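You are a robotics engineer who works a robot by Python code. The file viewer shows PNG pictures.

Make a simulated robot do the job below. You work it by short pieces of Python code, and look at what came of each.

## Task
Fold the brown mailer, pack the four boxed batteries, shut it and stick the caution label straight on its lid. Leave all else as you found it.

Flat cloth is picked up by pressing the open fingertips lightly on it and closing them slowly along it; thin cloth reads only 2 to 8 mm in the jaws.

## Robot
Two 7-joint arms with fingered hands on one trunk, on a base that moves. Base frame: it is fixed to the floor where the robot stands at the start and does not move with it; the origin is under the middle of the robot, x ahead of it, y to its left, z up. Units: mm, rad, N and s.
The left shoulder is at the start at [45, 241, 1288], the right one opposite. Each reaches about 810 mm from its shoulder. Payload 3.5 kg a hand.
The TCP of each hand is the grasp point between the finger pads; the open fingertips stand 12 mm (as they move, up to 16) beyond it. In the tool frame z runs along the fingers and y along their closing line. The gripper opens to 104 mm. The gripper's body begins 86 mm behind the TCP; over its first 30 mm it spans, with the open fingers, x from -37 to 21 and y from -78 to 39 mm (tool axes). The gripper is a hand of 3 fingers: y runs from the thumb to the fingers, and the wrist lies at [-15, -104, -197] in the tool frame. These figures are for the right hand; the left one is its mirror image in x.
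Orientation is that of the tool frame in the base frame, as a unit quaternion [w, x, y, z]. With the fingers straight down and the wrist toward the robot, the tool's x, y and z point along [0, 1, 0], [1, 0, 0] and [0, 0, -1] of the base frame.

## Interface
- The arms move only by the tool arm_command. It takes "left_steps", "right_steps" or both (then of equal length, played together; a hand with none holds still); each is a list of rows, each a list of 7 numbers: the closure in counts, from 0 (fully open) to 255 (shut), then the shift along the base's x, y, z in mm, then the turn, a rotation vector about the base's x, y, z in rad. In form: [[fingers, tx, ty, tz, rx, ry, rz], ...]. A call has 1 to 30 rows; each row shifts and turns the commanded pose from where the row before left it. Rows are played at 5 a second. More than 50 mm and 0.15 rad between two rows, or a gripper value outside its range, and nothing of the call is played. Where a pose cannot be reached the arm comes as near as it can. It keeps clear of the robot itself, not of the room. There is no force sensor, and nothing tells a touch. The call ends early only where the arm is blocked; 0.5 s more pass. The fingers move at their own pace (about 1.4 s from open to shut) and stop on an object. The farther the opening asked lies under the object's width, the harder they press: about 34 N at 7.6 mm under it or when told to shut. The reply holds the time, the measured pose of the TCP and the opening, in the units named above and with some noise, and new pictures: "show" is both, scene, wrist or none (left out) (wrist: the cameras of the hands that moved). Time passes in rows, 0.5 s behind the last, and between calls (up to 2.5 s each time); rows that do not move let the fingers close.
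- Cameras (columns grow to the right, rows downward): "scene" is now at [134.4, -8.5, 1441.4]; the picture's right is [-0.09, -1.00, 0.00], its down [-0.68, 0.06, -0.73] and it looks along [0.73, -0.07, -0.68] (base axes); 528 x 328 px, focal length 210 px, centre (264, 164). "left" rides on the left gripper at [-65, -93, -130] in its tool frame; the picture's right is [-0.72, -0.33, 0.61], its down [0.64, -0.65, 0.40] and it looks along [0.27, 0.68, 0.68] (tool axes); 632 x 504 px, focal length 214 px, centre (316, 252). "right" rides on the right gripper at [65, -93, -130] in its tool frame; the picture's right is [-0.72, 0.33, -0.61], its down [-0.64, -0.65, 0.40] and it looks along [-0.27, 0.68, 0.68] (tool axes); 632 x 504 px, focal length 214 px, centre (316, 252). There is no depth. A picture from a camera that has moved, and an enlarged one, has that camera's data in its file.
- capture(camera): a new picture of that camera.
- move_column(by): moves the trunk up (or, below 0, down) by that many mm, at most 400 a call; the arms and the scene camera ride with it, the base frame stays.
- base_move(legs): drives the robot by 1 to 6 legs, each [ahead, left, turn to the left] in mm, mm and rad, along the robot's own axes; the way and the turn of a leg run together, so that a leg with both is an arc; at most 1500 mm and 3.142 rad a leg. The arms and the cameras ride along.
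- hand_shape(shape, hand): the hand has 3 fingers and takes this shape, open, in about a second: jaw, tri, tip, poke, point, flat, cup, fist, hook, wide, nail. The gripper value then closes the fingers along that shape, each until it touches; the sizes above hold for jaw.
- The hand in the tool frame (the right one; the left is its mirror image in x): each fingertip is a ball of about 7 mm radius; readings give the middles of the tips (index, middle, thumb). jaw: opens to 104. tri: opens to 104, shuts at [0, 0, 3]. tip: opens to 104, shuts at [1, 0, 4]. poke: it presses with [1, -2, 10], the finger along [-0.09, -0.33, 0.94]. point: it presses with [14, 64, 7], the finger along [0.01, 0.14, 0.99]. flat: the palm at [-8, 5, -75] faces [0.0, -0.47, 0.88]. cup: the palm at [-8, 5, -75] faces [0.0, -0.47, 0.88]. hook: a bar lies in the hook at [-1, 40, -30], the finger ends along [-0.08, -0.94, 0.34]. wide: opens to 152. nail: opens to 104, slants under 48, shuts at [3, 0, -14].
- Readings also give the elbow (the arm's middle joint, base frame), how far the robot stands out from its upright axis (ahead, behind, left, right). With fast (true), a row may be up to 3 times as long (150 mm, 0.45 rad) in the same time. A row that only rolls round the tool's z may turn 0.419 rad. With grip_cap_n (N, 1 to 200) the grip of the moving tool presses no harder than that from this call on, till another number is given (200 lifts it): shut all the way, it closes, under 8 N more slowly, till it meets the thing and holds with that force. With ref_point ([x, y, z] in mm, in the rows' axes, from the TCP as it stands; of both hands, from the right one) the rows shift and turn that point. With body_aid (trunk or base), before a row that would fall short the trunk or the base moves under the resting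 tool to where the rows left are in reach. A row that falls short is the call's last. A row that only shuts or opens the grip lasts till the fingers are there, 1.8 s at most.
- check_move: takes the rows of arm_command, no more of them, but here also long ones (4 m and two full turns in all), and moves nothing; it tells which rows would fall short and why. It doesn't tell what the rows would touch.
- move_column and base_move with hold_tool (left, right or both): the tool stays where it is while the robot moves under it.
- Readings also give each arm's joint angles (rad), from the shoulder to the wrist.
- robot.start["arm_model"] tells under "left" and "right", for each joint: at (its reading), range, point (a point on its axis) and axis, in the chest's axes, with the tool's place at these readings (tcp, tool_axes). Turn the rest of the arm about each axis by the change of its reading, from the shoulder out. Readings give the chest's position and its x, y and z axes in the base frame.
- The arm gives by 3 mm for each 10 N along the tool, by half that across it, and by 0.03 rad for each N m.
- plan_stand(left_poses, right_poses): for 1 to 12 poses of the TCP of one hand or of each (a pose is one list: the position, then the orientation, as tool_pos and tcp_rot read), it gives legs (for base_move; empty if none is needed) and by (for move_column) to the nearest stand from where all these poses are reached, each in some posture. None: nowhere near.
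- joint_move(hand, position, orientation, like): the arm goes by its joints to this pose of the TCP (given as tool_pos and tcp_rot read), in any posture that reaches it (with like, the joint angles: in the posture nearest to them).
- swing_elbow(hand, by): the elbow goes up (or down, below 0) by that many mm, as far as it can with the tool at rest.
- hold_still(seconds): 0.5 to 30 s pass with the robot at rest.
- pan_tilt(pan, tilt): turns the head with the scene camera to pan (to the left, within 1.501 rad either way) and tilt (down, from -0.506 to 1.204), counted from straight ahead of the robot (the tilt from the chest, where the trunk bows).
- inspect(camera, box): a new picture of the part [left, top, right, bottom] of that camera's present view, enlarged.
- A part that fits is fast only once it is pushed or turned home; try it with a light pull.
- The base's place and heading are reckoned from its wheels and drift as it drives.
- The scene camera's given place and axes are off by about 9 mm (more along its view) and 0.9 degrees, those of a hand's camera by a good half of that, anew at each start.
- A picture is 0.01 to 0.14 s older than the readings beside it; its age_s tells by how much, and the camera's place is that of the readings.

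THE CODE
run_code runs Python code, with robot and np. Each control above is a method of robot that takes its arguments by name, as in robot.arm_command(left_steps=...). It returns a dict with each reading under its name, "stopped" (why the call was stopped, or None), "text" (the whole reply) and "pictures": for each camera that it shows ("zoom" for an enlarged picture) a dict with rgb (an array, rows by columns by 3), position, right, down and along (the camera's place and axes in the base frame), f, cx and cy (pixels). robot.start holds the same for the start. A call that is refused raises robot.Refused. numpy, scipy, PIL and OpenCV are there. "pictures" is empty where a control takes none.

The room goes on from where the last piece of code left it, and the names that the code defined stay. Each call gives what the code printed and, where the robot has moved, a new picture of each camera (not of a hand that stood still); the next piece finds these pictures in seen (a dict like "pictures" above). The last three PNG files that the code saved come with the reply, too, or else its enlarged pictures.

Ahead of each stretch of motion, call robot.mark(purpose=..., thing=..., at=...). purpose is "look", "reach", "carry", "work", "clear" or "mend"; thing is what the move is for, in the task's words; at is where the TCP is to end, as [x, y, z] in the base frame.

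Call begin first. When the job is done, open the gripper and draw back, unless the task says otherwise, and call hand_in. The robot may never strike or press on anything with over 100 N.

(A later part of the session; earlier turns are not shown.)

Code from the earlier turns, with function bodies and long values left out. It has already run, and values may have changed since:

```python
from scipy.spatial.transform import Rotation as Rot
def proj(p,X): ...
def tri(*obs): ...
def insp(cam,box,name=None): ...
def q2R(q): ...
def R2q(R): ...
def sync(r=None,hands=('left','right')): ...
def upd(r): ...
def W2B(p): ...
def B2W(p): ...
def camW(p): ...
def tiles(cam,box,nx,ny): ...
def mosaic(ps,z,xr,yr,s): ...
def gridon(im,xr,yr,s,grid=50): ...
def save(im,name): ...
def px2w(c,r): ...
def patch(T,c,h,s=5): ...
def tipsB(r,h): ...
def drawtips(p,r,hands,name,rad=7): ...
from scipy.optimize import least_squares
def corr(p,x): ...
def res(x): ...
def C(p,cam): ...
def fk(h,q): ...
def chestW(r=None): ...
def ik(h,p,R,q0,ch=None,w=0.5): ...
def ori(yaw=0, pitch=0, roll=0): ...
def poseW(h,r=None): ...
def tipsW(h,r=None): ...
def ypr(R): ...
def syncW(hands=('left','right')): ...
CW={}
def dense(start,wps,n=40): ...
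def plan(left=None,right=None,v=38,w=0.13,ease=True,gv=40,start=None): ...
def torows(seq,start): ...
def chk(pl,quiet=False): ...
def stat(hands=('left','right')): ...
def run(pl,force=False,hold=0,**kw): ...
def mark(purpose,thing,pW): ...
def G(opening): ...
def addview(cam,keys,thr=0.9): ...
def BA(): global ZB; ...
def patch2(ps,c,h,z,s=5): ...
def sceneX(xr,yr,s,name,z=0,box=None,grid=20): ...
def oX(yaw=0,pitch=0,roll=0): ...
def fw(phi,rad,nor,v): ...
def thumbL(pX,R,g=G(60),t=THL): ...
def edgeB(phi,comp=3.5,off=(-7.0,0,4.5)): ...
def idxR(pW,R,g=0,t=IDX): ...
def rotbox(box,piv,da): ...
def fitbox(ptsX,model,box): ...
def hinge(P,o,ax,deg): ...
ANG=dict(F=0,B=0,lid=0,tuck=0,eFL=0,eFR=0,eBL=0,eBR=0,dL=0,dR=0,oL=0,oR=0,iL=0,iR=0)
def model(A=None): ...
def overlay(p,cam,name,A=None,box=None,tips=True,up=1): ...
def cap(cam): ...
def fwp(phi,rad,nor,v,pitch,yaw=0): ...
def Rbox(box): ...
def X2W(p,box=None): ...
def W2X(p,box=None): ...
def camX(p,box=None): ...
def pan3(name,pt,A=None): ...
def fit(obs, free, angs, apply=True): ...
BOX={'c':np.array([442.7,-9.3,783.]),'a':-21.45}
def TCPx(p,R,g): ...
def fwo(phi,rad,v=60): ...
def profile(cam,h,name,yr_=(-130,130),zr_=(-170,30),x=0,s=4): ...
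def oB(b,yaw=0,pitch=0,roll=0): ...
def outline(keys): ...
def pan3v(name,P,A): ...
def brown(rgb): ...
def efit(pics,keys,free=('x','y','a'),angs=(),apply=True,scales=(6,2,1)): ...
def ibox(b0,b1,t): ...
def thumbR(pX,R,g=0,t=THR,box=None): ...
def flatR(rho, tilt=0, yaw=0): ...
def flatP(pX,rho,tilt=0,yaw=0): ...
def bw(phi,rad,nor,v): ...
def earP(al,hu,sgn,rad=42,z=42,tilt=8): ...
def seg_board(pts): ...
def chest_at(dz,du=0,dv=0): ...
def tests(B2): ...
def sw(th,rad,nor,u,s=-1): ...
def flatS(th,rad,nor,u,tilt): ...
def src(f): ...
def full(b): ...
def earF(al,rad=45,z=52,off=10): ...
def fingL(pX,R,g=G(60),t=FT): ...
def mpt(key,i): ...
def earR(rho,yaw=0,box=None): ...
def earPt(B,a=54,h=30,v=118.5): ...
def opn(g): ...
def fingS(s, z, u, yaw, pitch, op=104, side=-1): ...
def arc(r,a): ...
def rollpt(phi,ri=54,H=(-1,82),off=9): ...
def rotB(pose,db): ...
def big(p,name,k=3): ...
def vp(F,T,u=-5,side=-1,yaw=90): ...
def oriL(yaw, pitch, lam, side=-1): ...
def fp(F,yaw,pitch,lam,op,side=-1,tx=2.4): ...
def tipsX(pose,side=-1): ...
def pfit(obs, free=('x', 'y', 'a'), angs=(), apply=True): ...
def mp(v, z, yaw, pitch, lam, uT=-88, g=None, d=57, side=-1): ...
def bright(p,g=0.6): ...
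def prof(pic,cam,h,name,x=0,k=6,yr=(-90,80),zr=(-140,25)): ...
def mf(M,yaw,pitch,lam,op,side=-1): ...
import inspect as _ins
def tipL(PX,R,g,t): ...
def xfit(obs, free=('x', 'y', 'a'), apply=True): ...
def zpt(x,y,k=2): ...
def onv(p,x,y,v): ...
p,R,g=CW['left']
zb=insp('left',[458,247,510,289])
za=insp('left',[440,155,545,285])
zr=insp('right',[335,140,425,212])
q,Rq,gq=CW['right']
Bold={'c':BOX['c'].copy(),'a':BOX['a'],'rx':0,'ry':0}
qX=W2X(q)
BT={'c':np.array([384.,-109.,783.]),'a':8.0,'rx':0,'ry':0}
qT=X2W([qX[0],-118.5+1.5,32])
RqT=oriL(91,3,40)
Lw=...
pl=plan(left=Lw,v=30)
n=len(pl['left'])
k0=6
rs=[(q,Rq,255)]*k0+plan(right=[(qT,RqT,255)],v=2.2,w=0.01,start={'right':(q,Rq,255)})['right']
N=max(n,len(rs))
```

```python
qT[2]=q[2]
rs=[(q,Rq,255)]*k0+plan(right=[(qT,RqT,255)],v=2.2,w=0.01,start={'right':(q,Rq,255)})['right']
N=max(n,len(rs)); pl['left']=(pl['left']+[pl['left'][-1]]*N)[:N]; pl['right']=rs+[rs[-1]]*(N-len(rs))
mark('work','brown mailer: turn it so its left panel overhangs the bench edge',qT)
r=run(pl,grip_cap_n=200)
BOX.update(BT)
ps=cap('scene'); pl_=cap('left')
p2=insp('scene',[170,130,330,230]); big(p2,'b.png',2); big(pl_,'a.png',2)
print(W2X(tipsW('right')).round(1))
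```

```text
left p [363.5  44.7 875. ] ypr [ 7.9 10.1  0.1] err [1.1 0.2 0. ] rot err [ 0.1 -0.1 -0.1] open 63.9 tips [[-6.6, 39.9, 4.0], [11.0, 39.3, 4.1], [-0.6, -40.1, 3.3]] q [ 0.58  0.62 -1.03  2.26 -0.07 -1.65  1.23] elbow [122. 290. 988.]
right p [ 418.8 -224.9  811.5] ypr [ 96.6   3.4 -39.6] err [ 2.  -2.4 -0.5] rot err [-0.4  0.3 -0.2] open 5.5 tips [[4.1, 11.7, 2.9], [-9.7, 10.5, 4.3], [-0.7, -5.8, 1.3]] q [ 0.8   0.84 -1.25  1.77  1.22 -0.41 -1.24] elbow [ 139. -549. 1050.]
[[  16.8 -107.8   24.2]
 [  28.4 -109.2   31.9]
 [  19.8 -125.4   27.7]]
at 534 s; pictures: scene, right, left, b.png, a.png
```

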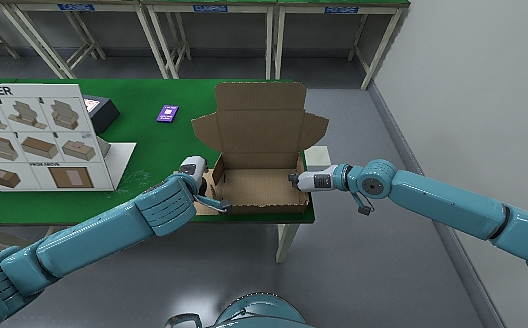

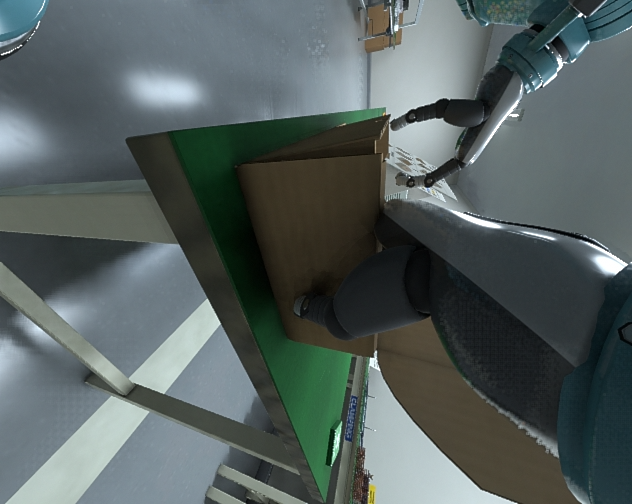

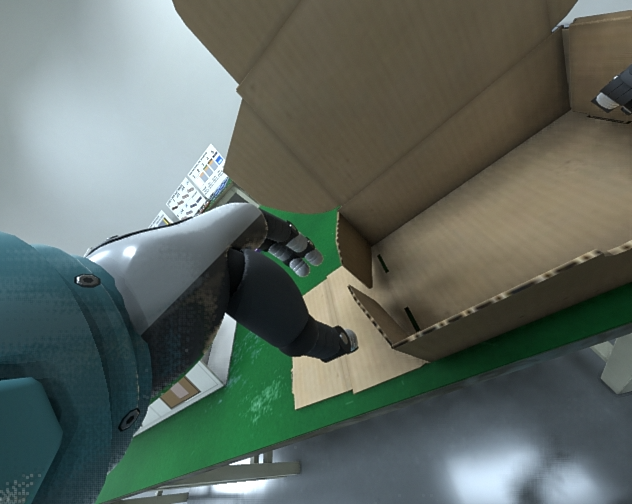

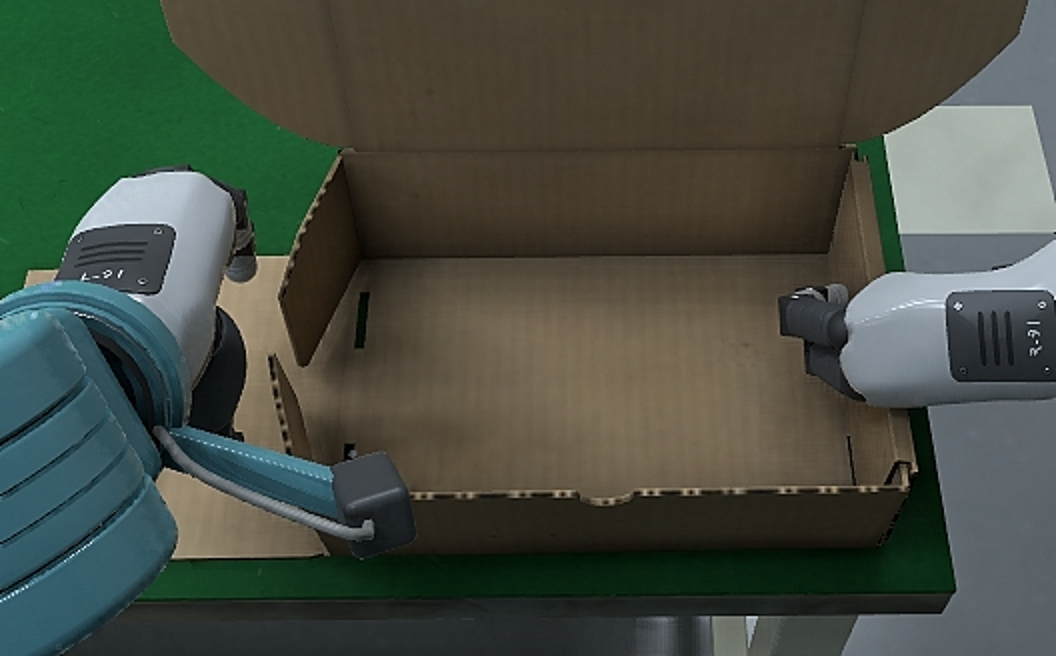

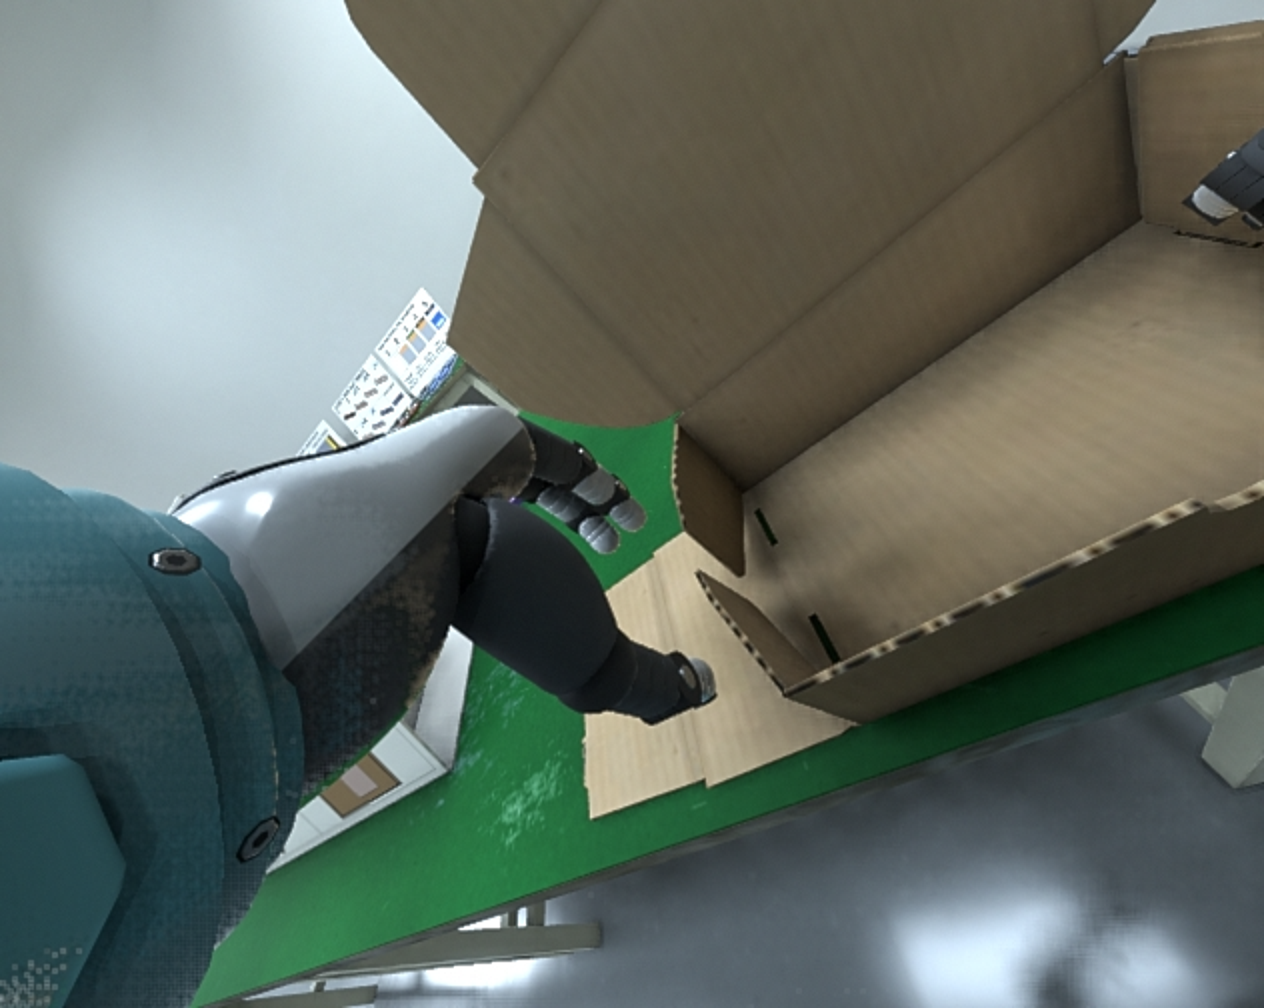

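```python
cl=C(pl_,'left'); cs=C(p2,'scene')
obs=[(cl,*zpt(590,820),[-71.5,281,0]),(cl,*zpt(707,786),[-78.5,199.5,0]),(cl,*zpt(778,543),[25,112.5,0]),(cl,*zpt(817,614),[-25,112.5,0]),(cl,*zpt(762,508),[56.5,112.5,0]),
     (cs,*zpt(365,348),[25,112.5,0]),(cs,*zpt(370,292),[56.5,112.5,0]),(cs,*zpt(355,443),[-25,112.5,0]),(cs,*zpt(848,436),[-25,-112.5,0]),(cs,*zpt(28,270),[71.5,281,0])]
xfit(obs[:5],apply=False); xfit(obs[5:],apply=False); xfit(obs)
ANG.update(eFL=75,eBL=75,F=86,B=86,iR=180)
pfit([(cl,*zpt(699,571),'eFL',3),(cl,*zpt(788,694),'F',7),(cl,*zpt(679,424),'eBL',5),(cl,*zpt(681,530),'eBL',3),(cl,*zpt(742,576),'eBL',2),
      (cs,*zpt(271,354),'eFL',3),(cs,*zpt(279,300),'eBL',3),(cs,*zpt(303,367),'eBL',2),(cs,*zpt(342,152),'B',2),(cs,*zpt(908,489),'F',1),(cs,*zpt(854,147),'B',1)],free=(),angs=('F','B','eFL','eBL'))
overlay(pl_,'left','a.png',up=2); print(W2X(tipsW('right')).round(1))
zz=insp('left',[570,95,632,140]); big(bright(zz,0.7),'b.png',2)
```

```text
{'c': array([396.161, -99.597, 783.   ]), 'a': 0.997240950922139, 'rx': 0, 'ry': 0} [[0.6, -0.8], [0.3, 0.5], [0.7, 0.3], [-0.3, -0.3], [-0.8, 0.6]]
{'c': array([ 399.512, -101.316,  783.   ]), 'a': 1.2054267752698813, 'rx': 0, 'ry': 0} [[-0.2, 0.0], [-0.0, 0.1], [0.2, 0.1], [-1.2, -0.2], [1.2, 0.5]]
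{'c': array([ 398.23 , -100.525,  783.   ]), 'a': 1.302988601120607, 'rx': 0, 'ry': 0} [[1.6, -1.8], [1.1, -1.1], [0.9, -1.2], [0.0, -2.0], [-0.8, -0.7], [-1.2, 1.3], [-1.1, 1.4], [-0.7, 1.4], [-1.8, 0.8], [-0.2, 2.0]]
res [1.2 1.2 0.9 3.2 0.7 1.9 0.4 2.2 2.9 2.1 0.8] {'c': array([ 398.2, -100.5,  783. ]), 'a': np.float64(1.3), 'rx': np.int64(0), 'ry': np.int64(0)} {'F': np.float64(83.0), 'B': np.float64(84.1), 'eFL': np.float64(73.0), 'eBL': np.float64(73.0)}
[[  14.9 -113.2   24.2]
 [  26.5 -113.3   31.9]
 [  19.8 -130.4   27.7]]
at 534 s; pictures: a.png, b.png
```

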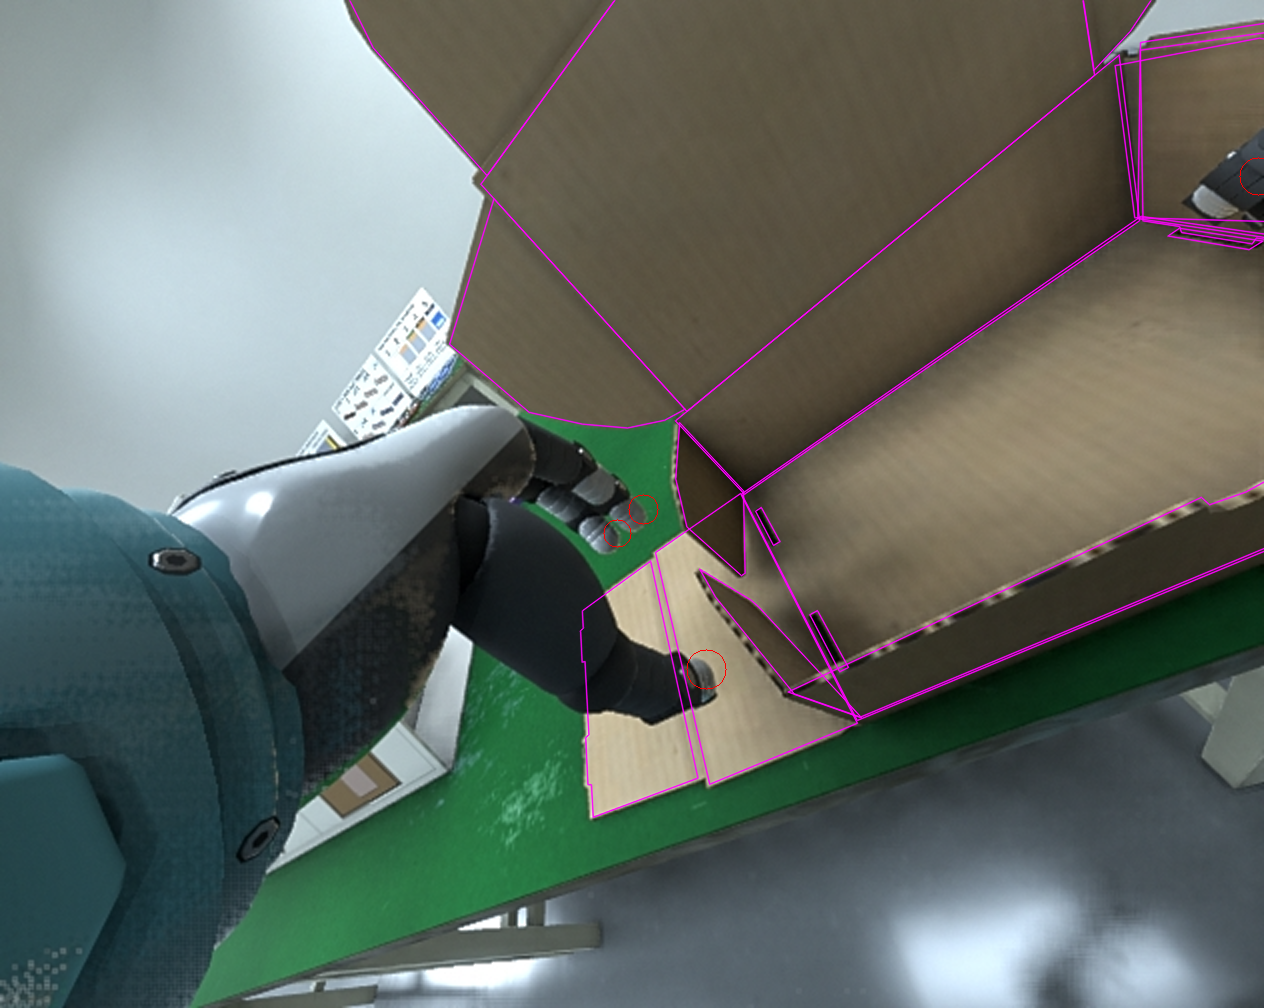

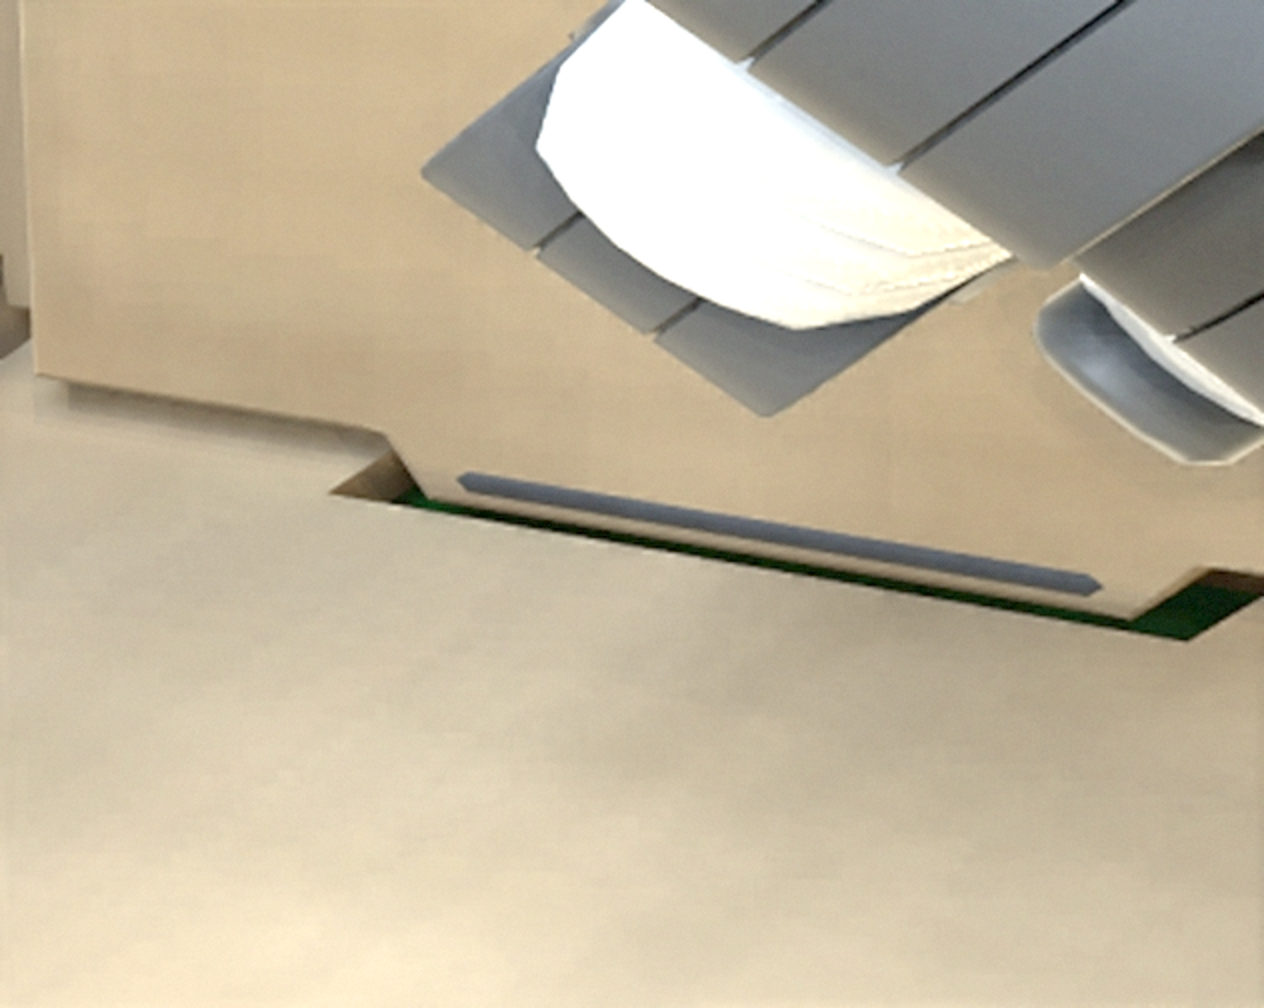

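```python
q,Rq,gq=CW['right']
Rz=Rot.from_euler('z',7.5,degrees=True)
mark('work','brown mailer: turn it so its left panel overhangs the bench edge',q)
r=run(plan(right=[(q+[-1,0,0],Rz*Rq,255)],w=0.022))
BOX.update(rotbox(BOX,W2X(poseW('right')[0]),7.0))
ps=cap('scene'); pl_=cap('left')
p2=insp('scene',[170,130,330,230]); big(p2,'b.png',2); overlay(pl_,'left','a.png',up=2); print(BOX)
```

```text
right p [ 417.2 -225.   811.8] ypr [104.1   3.9 -39.2] err [ 1.4 -2.5 -0.2] rot err [-0.2  0.7  0.1] open 4.7 tips [[2.9, 12.4, 2.8], [-14.3, 8.9, 5.0], [-0.7, -5.8, 1.3]] q [ 0.85  0.84 -1.27  1.7   1.61 -0.47 -1.67] elbow [ 150. -548. 1054.]
{'c': array([ 383.201, -103.77 ,  783.   ]), 'a': 8.302988601120607, 'rx': 0, 'ry': 0}
at 536 s; pictures: scene, right, b.png, a.png
```

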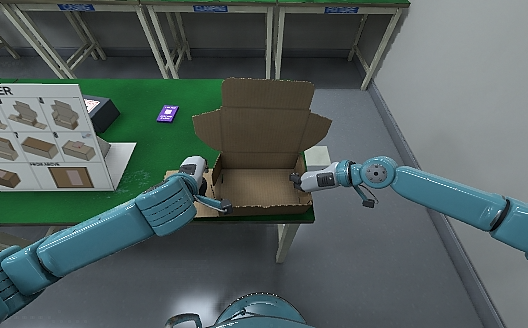

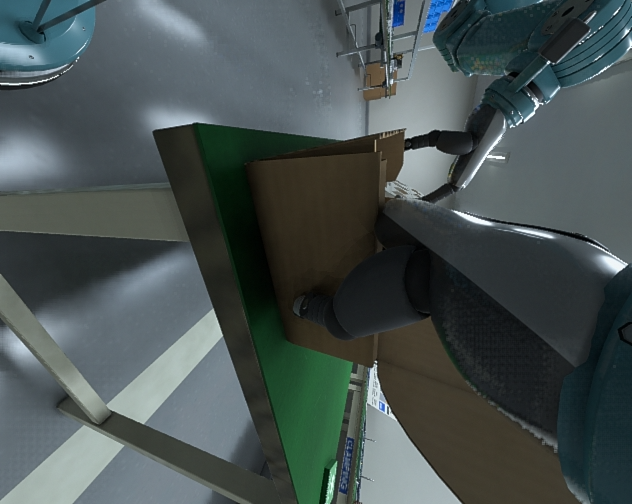

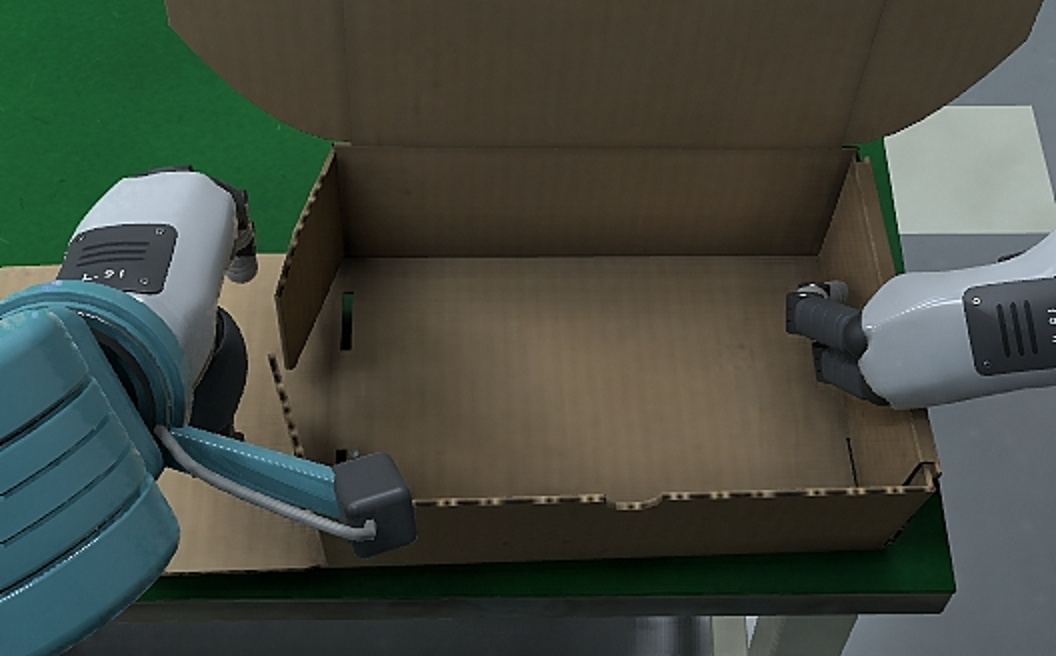

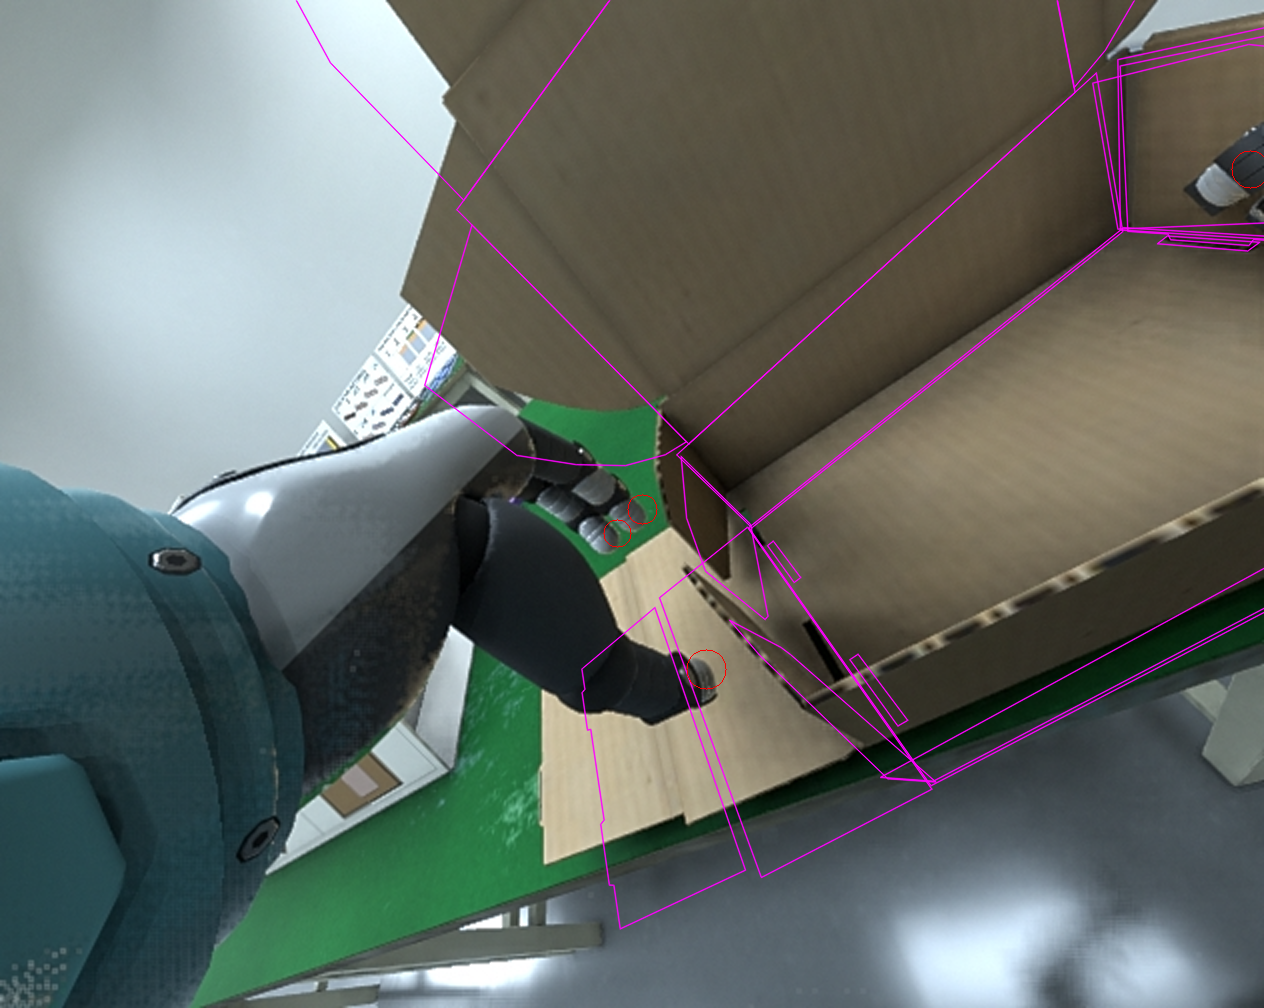

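```python
cl=C(pl_,'left'); cs=C(p2,'scene')
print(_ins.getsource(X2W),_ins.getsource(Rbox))
obs=[(cl,*zpt(545,864),[-71.5,281,0]),(cl,*zpt(686,825),[-78.5,199.5,0]),(cl,*zpt(812,621),[-25,112.5,0]),(cl,*zpt(742,508),[56.5,112.5,0]),(cl,*zpt(1127,222),[76.5,-114,0]),
     (cs,*zpt(351,350),[25,112.5,0]),(cs,*zpt(354,292),[56.5,112.5,0]),(cs,*zpt(346,450),[-25,112.5,0]),(cs,*zpt(848,439),[-25,-112.5,0]),(cs,*zpt(817,256),[76.5,-114,0])]
xfit(obs,('x','y','a','z','rx','ry'))
efit([C(ps,'scene'),cl],['tuck','dL','dR','iL'],free=('x','y','a','z','rx','ry'),apply=False)
overlay(pl_,'left','a.png',up=2); pr=cap('right'); overlay(pr,'right','b.png',up=2)
for P in ([-71.5,281,-2],[71.5,281,-2],[-78.5,199.5,-2],[-77.5,120,-2],[77.5,120,-2],[-77.5,-121,-2],[77.5,-121,-2]): print(P,X2W(P).round(1))
```

```text
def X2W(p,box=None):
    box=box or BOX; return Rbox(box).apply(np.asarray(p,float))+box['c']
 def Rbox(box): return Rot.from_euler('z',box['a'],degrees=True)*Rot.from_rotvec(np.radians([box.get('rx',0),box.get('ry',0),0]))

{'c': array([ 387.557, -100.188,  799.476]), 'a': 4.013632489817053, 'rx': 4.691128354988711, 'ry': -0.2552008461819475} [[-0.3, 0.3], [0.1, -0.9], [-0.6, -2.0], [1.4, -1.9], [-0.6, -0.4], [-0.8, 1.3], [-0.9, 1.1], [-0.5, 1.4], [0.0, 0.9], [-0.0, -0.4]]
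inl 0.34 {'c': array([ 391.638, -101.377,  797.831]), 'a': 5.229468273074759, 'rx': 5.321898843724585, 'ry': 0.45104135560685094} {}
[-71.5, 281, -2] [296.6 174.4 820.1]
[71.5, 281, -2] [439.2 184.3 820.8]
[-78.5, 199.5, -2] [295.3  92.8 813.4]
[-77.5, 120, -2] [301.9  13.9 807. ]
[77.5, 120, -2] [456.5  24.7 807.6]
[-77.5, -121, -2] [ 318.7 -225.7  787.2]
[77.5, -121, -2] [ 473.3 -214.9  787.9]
at 536 s; pictures: a.png, b.png
```

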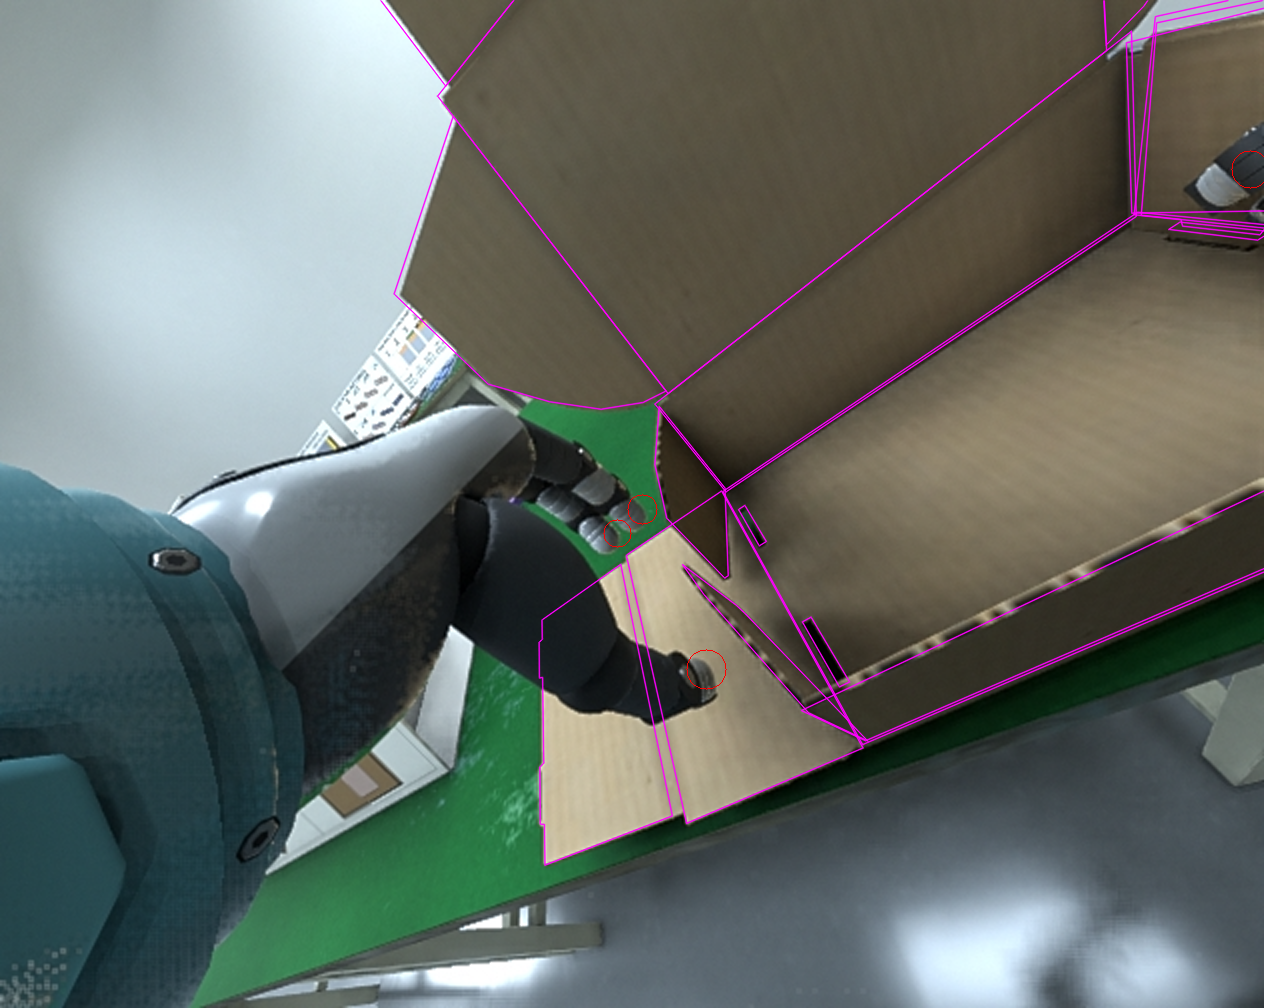

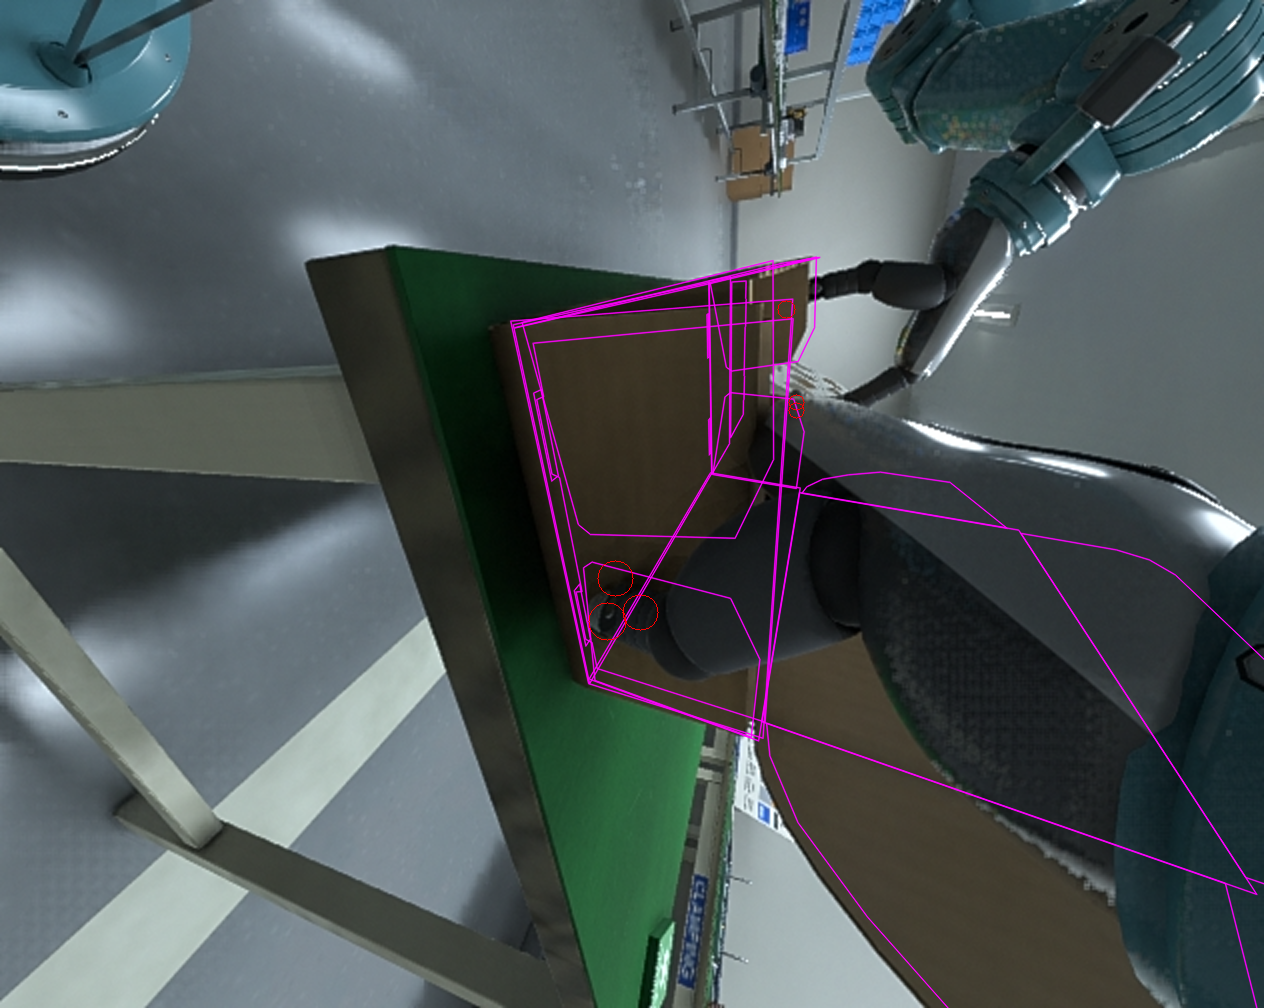

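```python
def xfit2(obs,extra,free):
    def unpack(x):
        b={'c':BOX['c'].copy(),'a':BOX['a'],'rx':BOX.get('rx',0),'ry':BOX.get('ry',0)}
        for k,val in zip(free,x):
            if k in ('x','y','z'): b['c']['xyz'.index(k)]=val
            else: b[k]=float(val)
        return b
    def f(x):
        b=unpack(x); o=[]
        for p,c,r,P in obs:
            X=X2W(np.array(P,float),b); d=((X-p['position'])@p['along'])/p['f']
            o.append((proj(p,X)-[c,r])*d)
        return np.r_[np.concatenate(o),extra(b)]
    x=np.array([BOX['c']['xyz'.index(k)] if k in ('x','y','z') else BOX.get(k,0) for k in free],float)
    s=least_squares(f,x); b=unpack(s.x); print(b,s.fun.round(1).tolist()); BOX.update(b)
onbench=lambda b:2*(X2W(np.array([[-77.5,-121,-2],[77.5,-121,-2.]]),b)[:,2]-782)
xfit2(obs,onbench,('x','y','a','z','rx','ry'))
print(W2X(tipsW('left')).round(1),W2X(tipsW('right')).round(1))
def oT(yaw,pitch): # orientation in the (tilted) box frame
    return Rbox(BOX)*ori(yaw,pitch,0)
Re=oT(4,8)
pl=plan(left=[(X2W([0,146,61]),Re,G(66)),(X2W([0,94,61]),Re,G(66))],v=16)
print(len(pl['left']),chk(pl,True))
```

```text
{'c': array([ 388.514, -100.828,  796.68 ]), 'a': 4.2425092752894935, 'rx': 5.718214456113895, 'ry': -0.4128587469083616} [-0.9, 0.1, 0.7, -1.5, 0.4, -2.6, 2.2, -2.2, -1.7, 3.2, 0.2, 1.3, -0.2, 1.0, 0.6, 1.3, -0.3, 1.8, -0.6, 1.0, 0.2, 2.4]
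[[ 26.3 150.1  66.6]
 [ 24.6 167.5  64.8]
 [-52.9 149.8  53.8]] [[  16.5 -112.    22.9]
 [  31.7 -111.9   31.8]
 [  22.2 -129.2   27.1]]
6 True
at 536 s; pictures: scene
```

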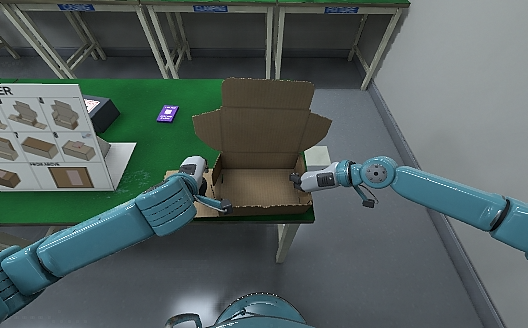

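```python
Re=oT(4,3)
pl=plan(left=[(X2W([-1,146,61]),Re,G(66)),(X2W([-1,94,61]),Re,G(66))],v=14)
mark('work','left ears of the mailer: bend them in',pl['left'][-1][0])
r=run(pl,hold=2)
pl_=cap('left'); ps=cap('scene')
print(W2X(tipsW('left')).round(1))
ANG.update(eFL=138,eBL=138)
p2=insp('scene',[170,130,330,230]); big(p2,'b.png',2); overlay(pl_,'left','a.png',up=2)
```

```text
left p [381.9 -14.  865.5] ypr [8.4 3.8 5.8] err [ 1.4 -0.3 -1.2] rot err [0.1 0.  0.1] open 65.2 tips [[-6.6, 39.9, 4.0], [11.0, 39.3, 4.1], [-0.5, -41.1, 3.4]] q [ 0.7   0.34 -1.08  2.01 -0.02 -1.81  1.14] elbow [169. 218. 979.]
[[ 40.8  89.8  57.9]
 [ 38.9 107.3  57.8]
 [-40.4  90.1  54.3]]
at 537 s; pictures: scene, left, b.png, a.png
```

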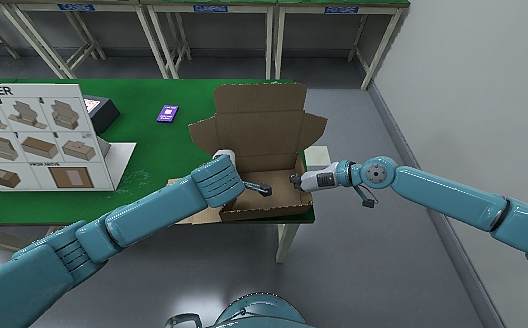

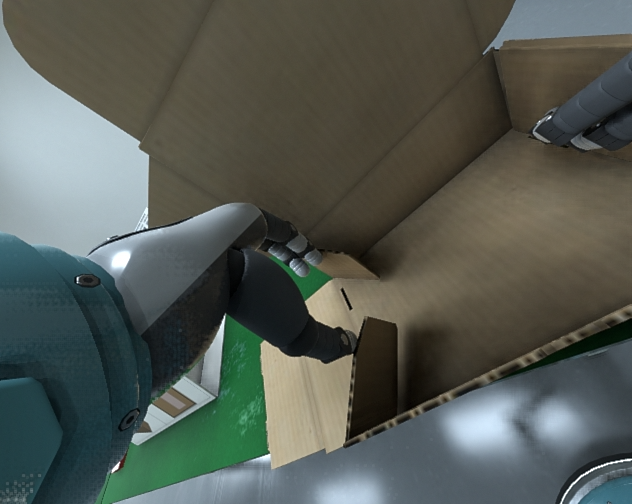

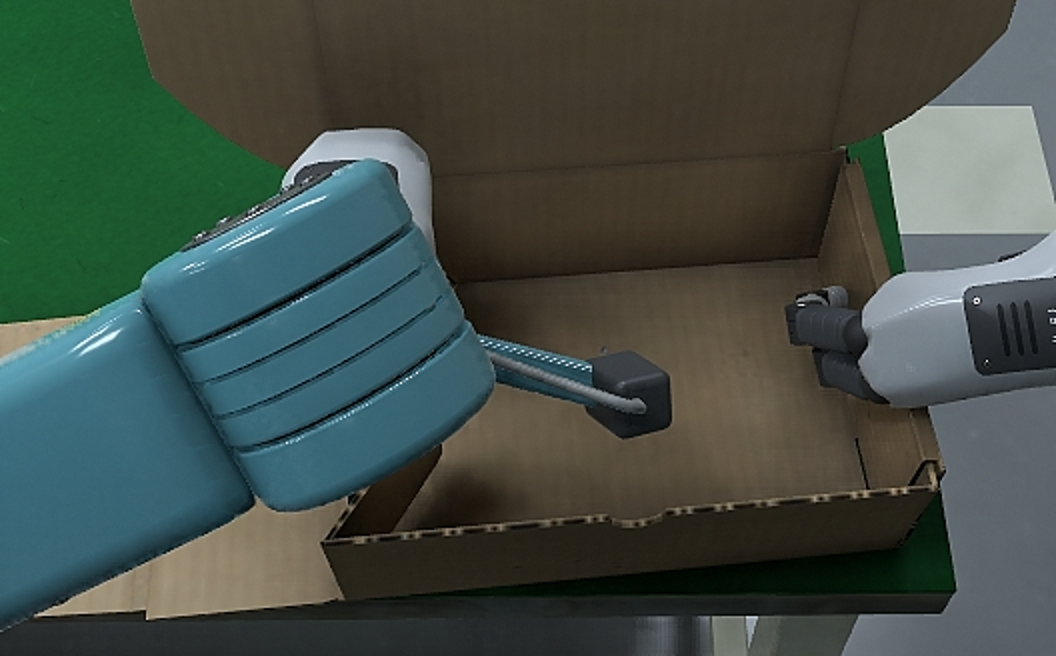

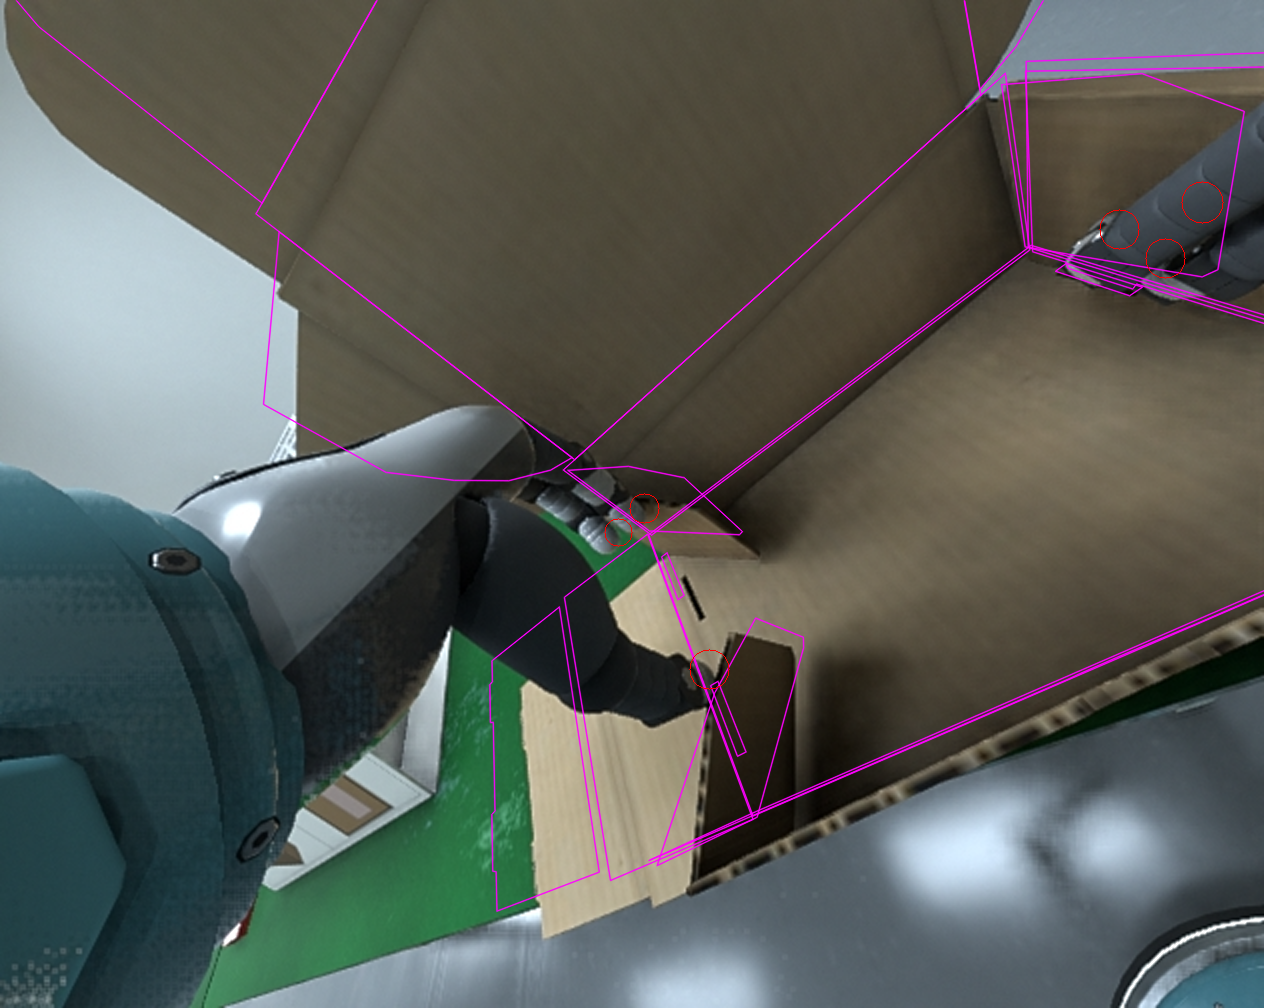

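```python
cl=C(pl_,'left'); cs=C(p2,'scene')
obs=[(cl,*zpt(544,939),[-71.5,281,0]),(cl,*zpt(652,908),[-78.5,199.5,0]),(cl,*zpt(686,576),[56.5,112.5,0]),(cl,*zpt(705,616),[25,112.5,0]),(cl,*zpt(1024,256),[76.5,-114,0]),
     (cs,*zpt(146,619),[-78.5,199.5,0]),(cs,*zpt(343,600),[-78.5,120,0]),(cs,*zpt(857,438),[-25,-112.5,0]),(cs,*zpt(817,257),[76.5,-114,0])]
xfit2(obs,onbench,('x','y','a','z','rx','ry'))
pfit([(cl,*zpt(730,633),'eFL',3),(cl,*zpt(690,893),'F',7),(cl,*zpt(795,648),'eFL',2),(cl,*zpt(759,560),'eBL',2),(cs,*zpt(322,544),'F',7),(cs,*zpt(937,488),'F',1),(cs,*zpt(845,150),'B',1),(cl,*zpt(279,293),'lid',2)],free=(),angs=('F','B','eFL','eBL'))
overlay(pl_,'left','a.png',up=2); print(W2X(tipsW('left')).round(1))
for P in ([-71.5,281,-2],[71.5,281,-2],[-78.5,199.5,-2],[-77.5,120,-2],[77.5,120,-2],[-77.5,-121,-2],[77.5,-121,-2]): print(P,X2W(P).round(1))
```

```text
{'c': array([ 384.282, -104.09 ,  789.174]), 'a': 6.663926545592228, 'rx': 2.321920042181994, 'ry': 0.0710795156913759} [-1.3, 0.3, 0.5, -1.1, 0.4, -3.2, 0.9, -1.6, -2.1, 0.6, 0.4, 1.8, 0.0, 1.9, -0.1, 2.0, -0.6, 1.1, 0.7, 0.4]
res [3.3 4.3 3.2 0.4 2.5 3.1 3.1 3.4] {'c': array([ 384.3, -104.1,  789.2]), 'a': np.float64(6.7), 'rx': np.float64(2.3), 'ry': np.float64(0.1)} {'F': np.float64(84.0), 'B': np.float64(84.8), 'eFL': np.float64(124.3), 'eBL': np.float64(132.7)}
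[[ 48.3  87.5  70.9]
 [ 47.2 105.1  71.8]
 [-32.7  91.4  66.5]]
[-71.5, 281, -2] [280.7 166.6 798.6]
[71.5, 281, -2] [422.7 183.2 798.5]
[-78.5, 199.5, -2] [283.2  84.9 795.4]
[-77.5, 120, -2] [293.4   6.1 792.1]
[77.5, 120, -2] [447.3  24.1 791.9]
[-77.5, -121, -2] [ 321.3 -233.1  782.4]
[77.5, -121, -2] [ 475.3 -215.1  782.2]
at 537 s; pictures: a.png
```

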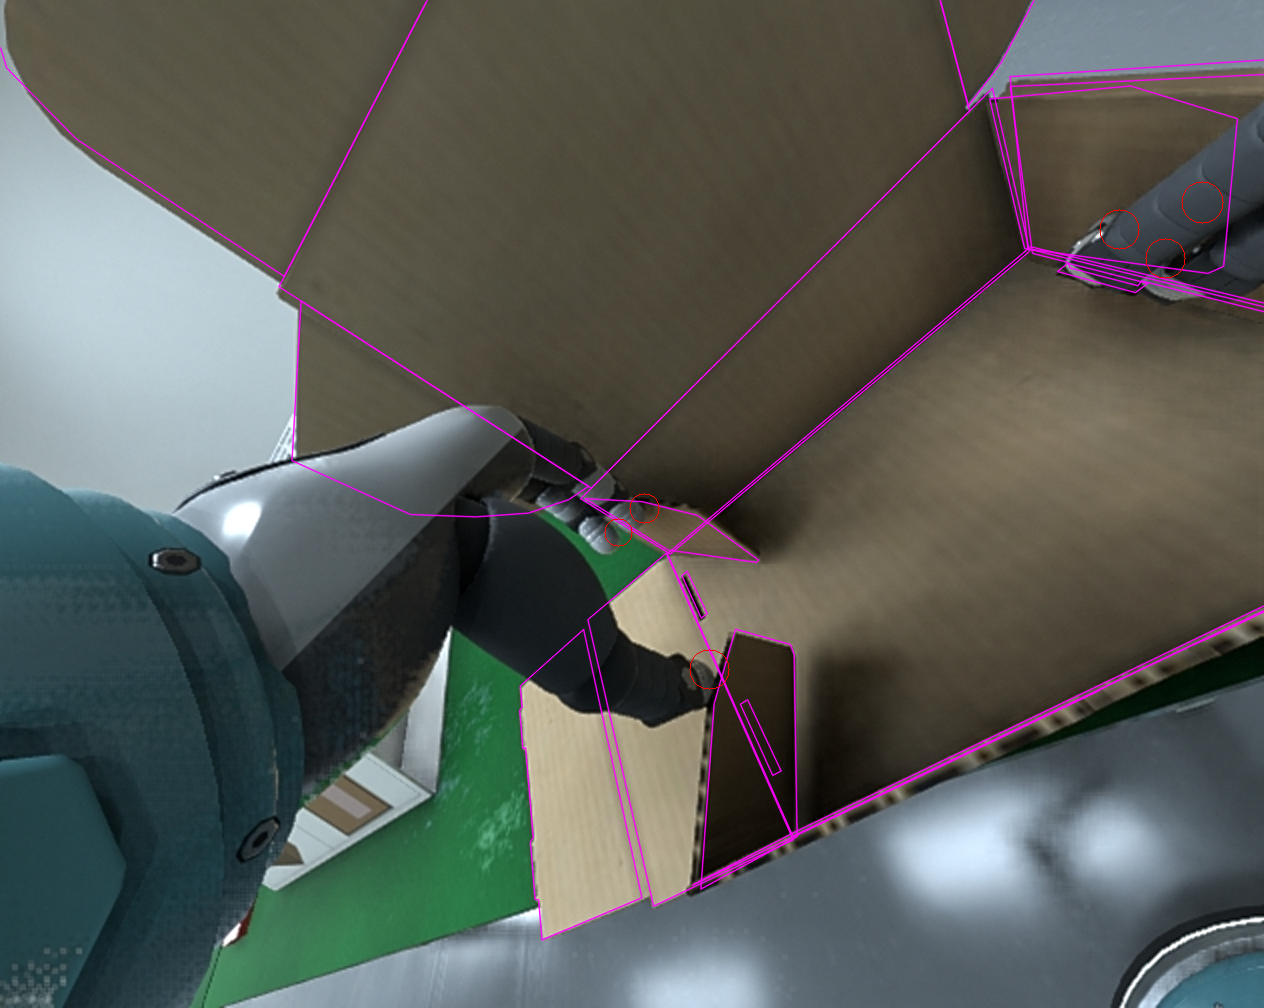

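```python
q,Rq,gq=CW['right']
BF={'c':BOX['c']+[-6,0,-3.],'a':BOX['a']+0.3,'rx':1.0,'ry':0}
BOX.update(BF)
Re=oT(4,2)
p,R,g=CW['left']
pl=plan(left=[(X2W([3,92,63]),Re,G(70)),(X2W([1,87,60]),Re,G(81))],right=[(q+[-6,0,0],Rq,255),(q+[-6,0,-7.],Rq,255)],v=5)
print([round(x[2]) for x in pl['left']])
n=len(pl['left'])
# keep the opening steps large enough
pl['left']=[(a,b,G(66) if i<n//2 else G(74) if i<n-2 else G(81)) for i,(a,b,c) in enumerate(pl['left'])]
r=run(pl,hold=2)
pl_=cap('left'); ps=cap('scene')
print(W2X(tipsW('left')).round(1))
ANG.update(eFL=142,eBL=142)
p2=insp('scene',[170,130,330,230]); big(p2,'b.png',2); overlay(pl_,'left','a.png',up=2)
```

```text
[92, 91, 89, 86, 78, 62, 56]
left p [370.7 -19.7 846.7] ypr [11.   2.2  1. ] err [ 1.8 -1.1 -1. ] rot err [ 0.1 -0.1  0. ] open 81.3 tips [[-5.6, 48.7, 3.9], [11.0, 46.7, 3.8], [-0.3, -48.2, 3.1]] q [ 0.65  0.36 -1.07  2.02 -0.02 -1.75  1.24] elbow [154. 221. 974.]
right p [ 413.1 -224.5  811.1] ypr [103.7   3.9 -39.7] err [ 3.2 -1.9  6.1] rot err [-0.1  0.2 -0.3] open 4.3 tips [[6.5, 11.5, 3.8], [-12.1, 9.9, 5.2], [-0.1, -5.3, 1.6]] q [ 0.86  0.85 -1.3   1.71  1.6  -0.43 -1.65] elbow [ 147. -551. 1060.]
[[ 51.8  83.6  57. ]
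 [ 48.6 100.   57. ]
 [-45.2  82.   54.1]]
at 540 s; pictures: scene, right, left, b.png, a.png
```

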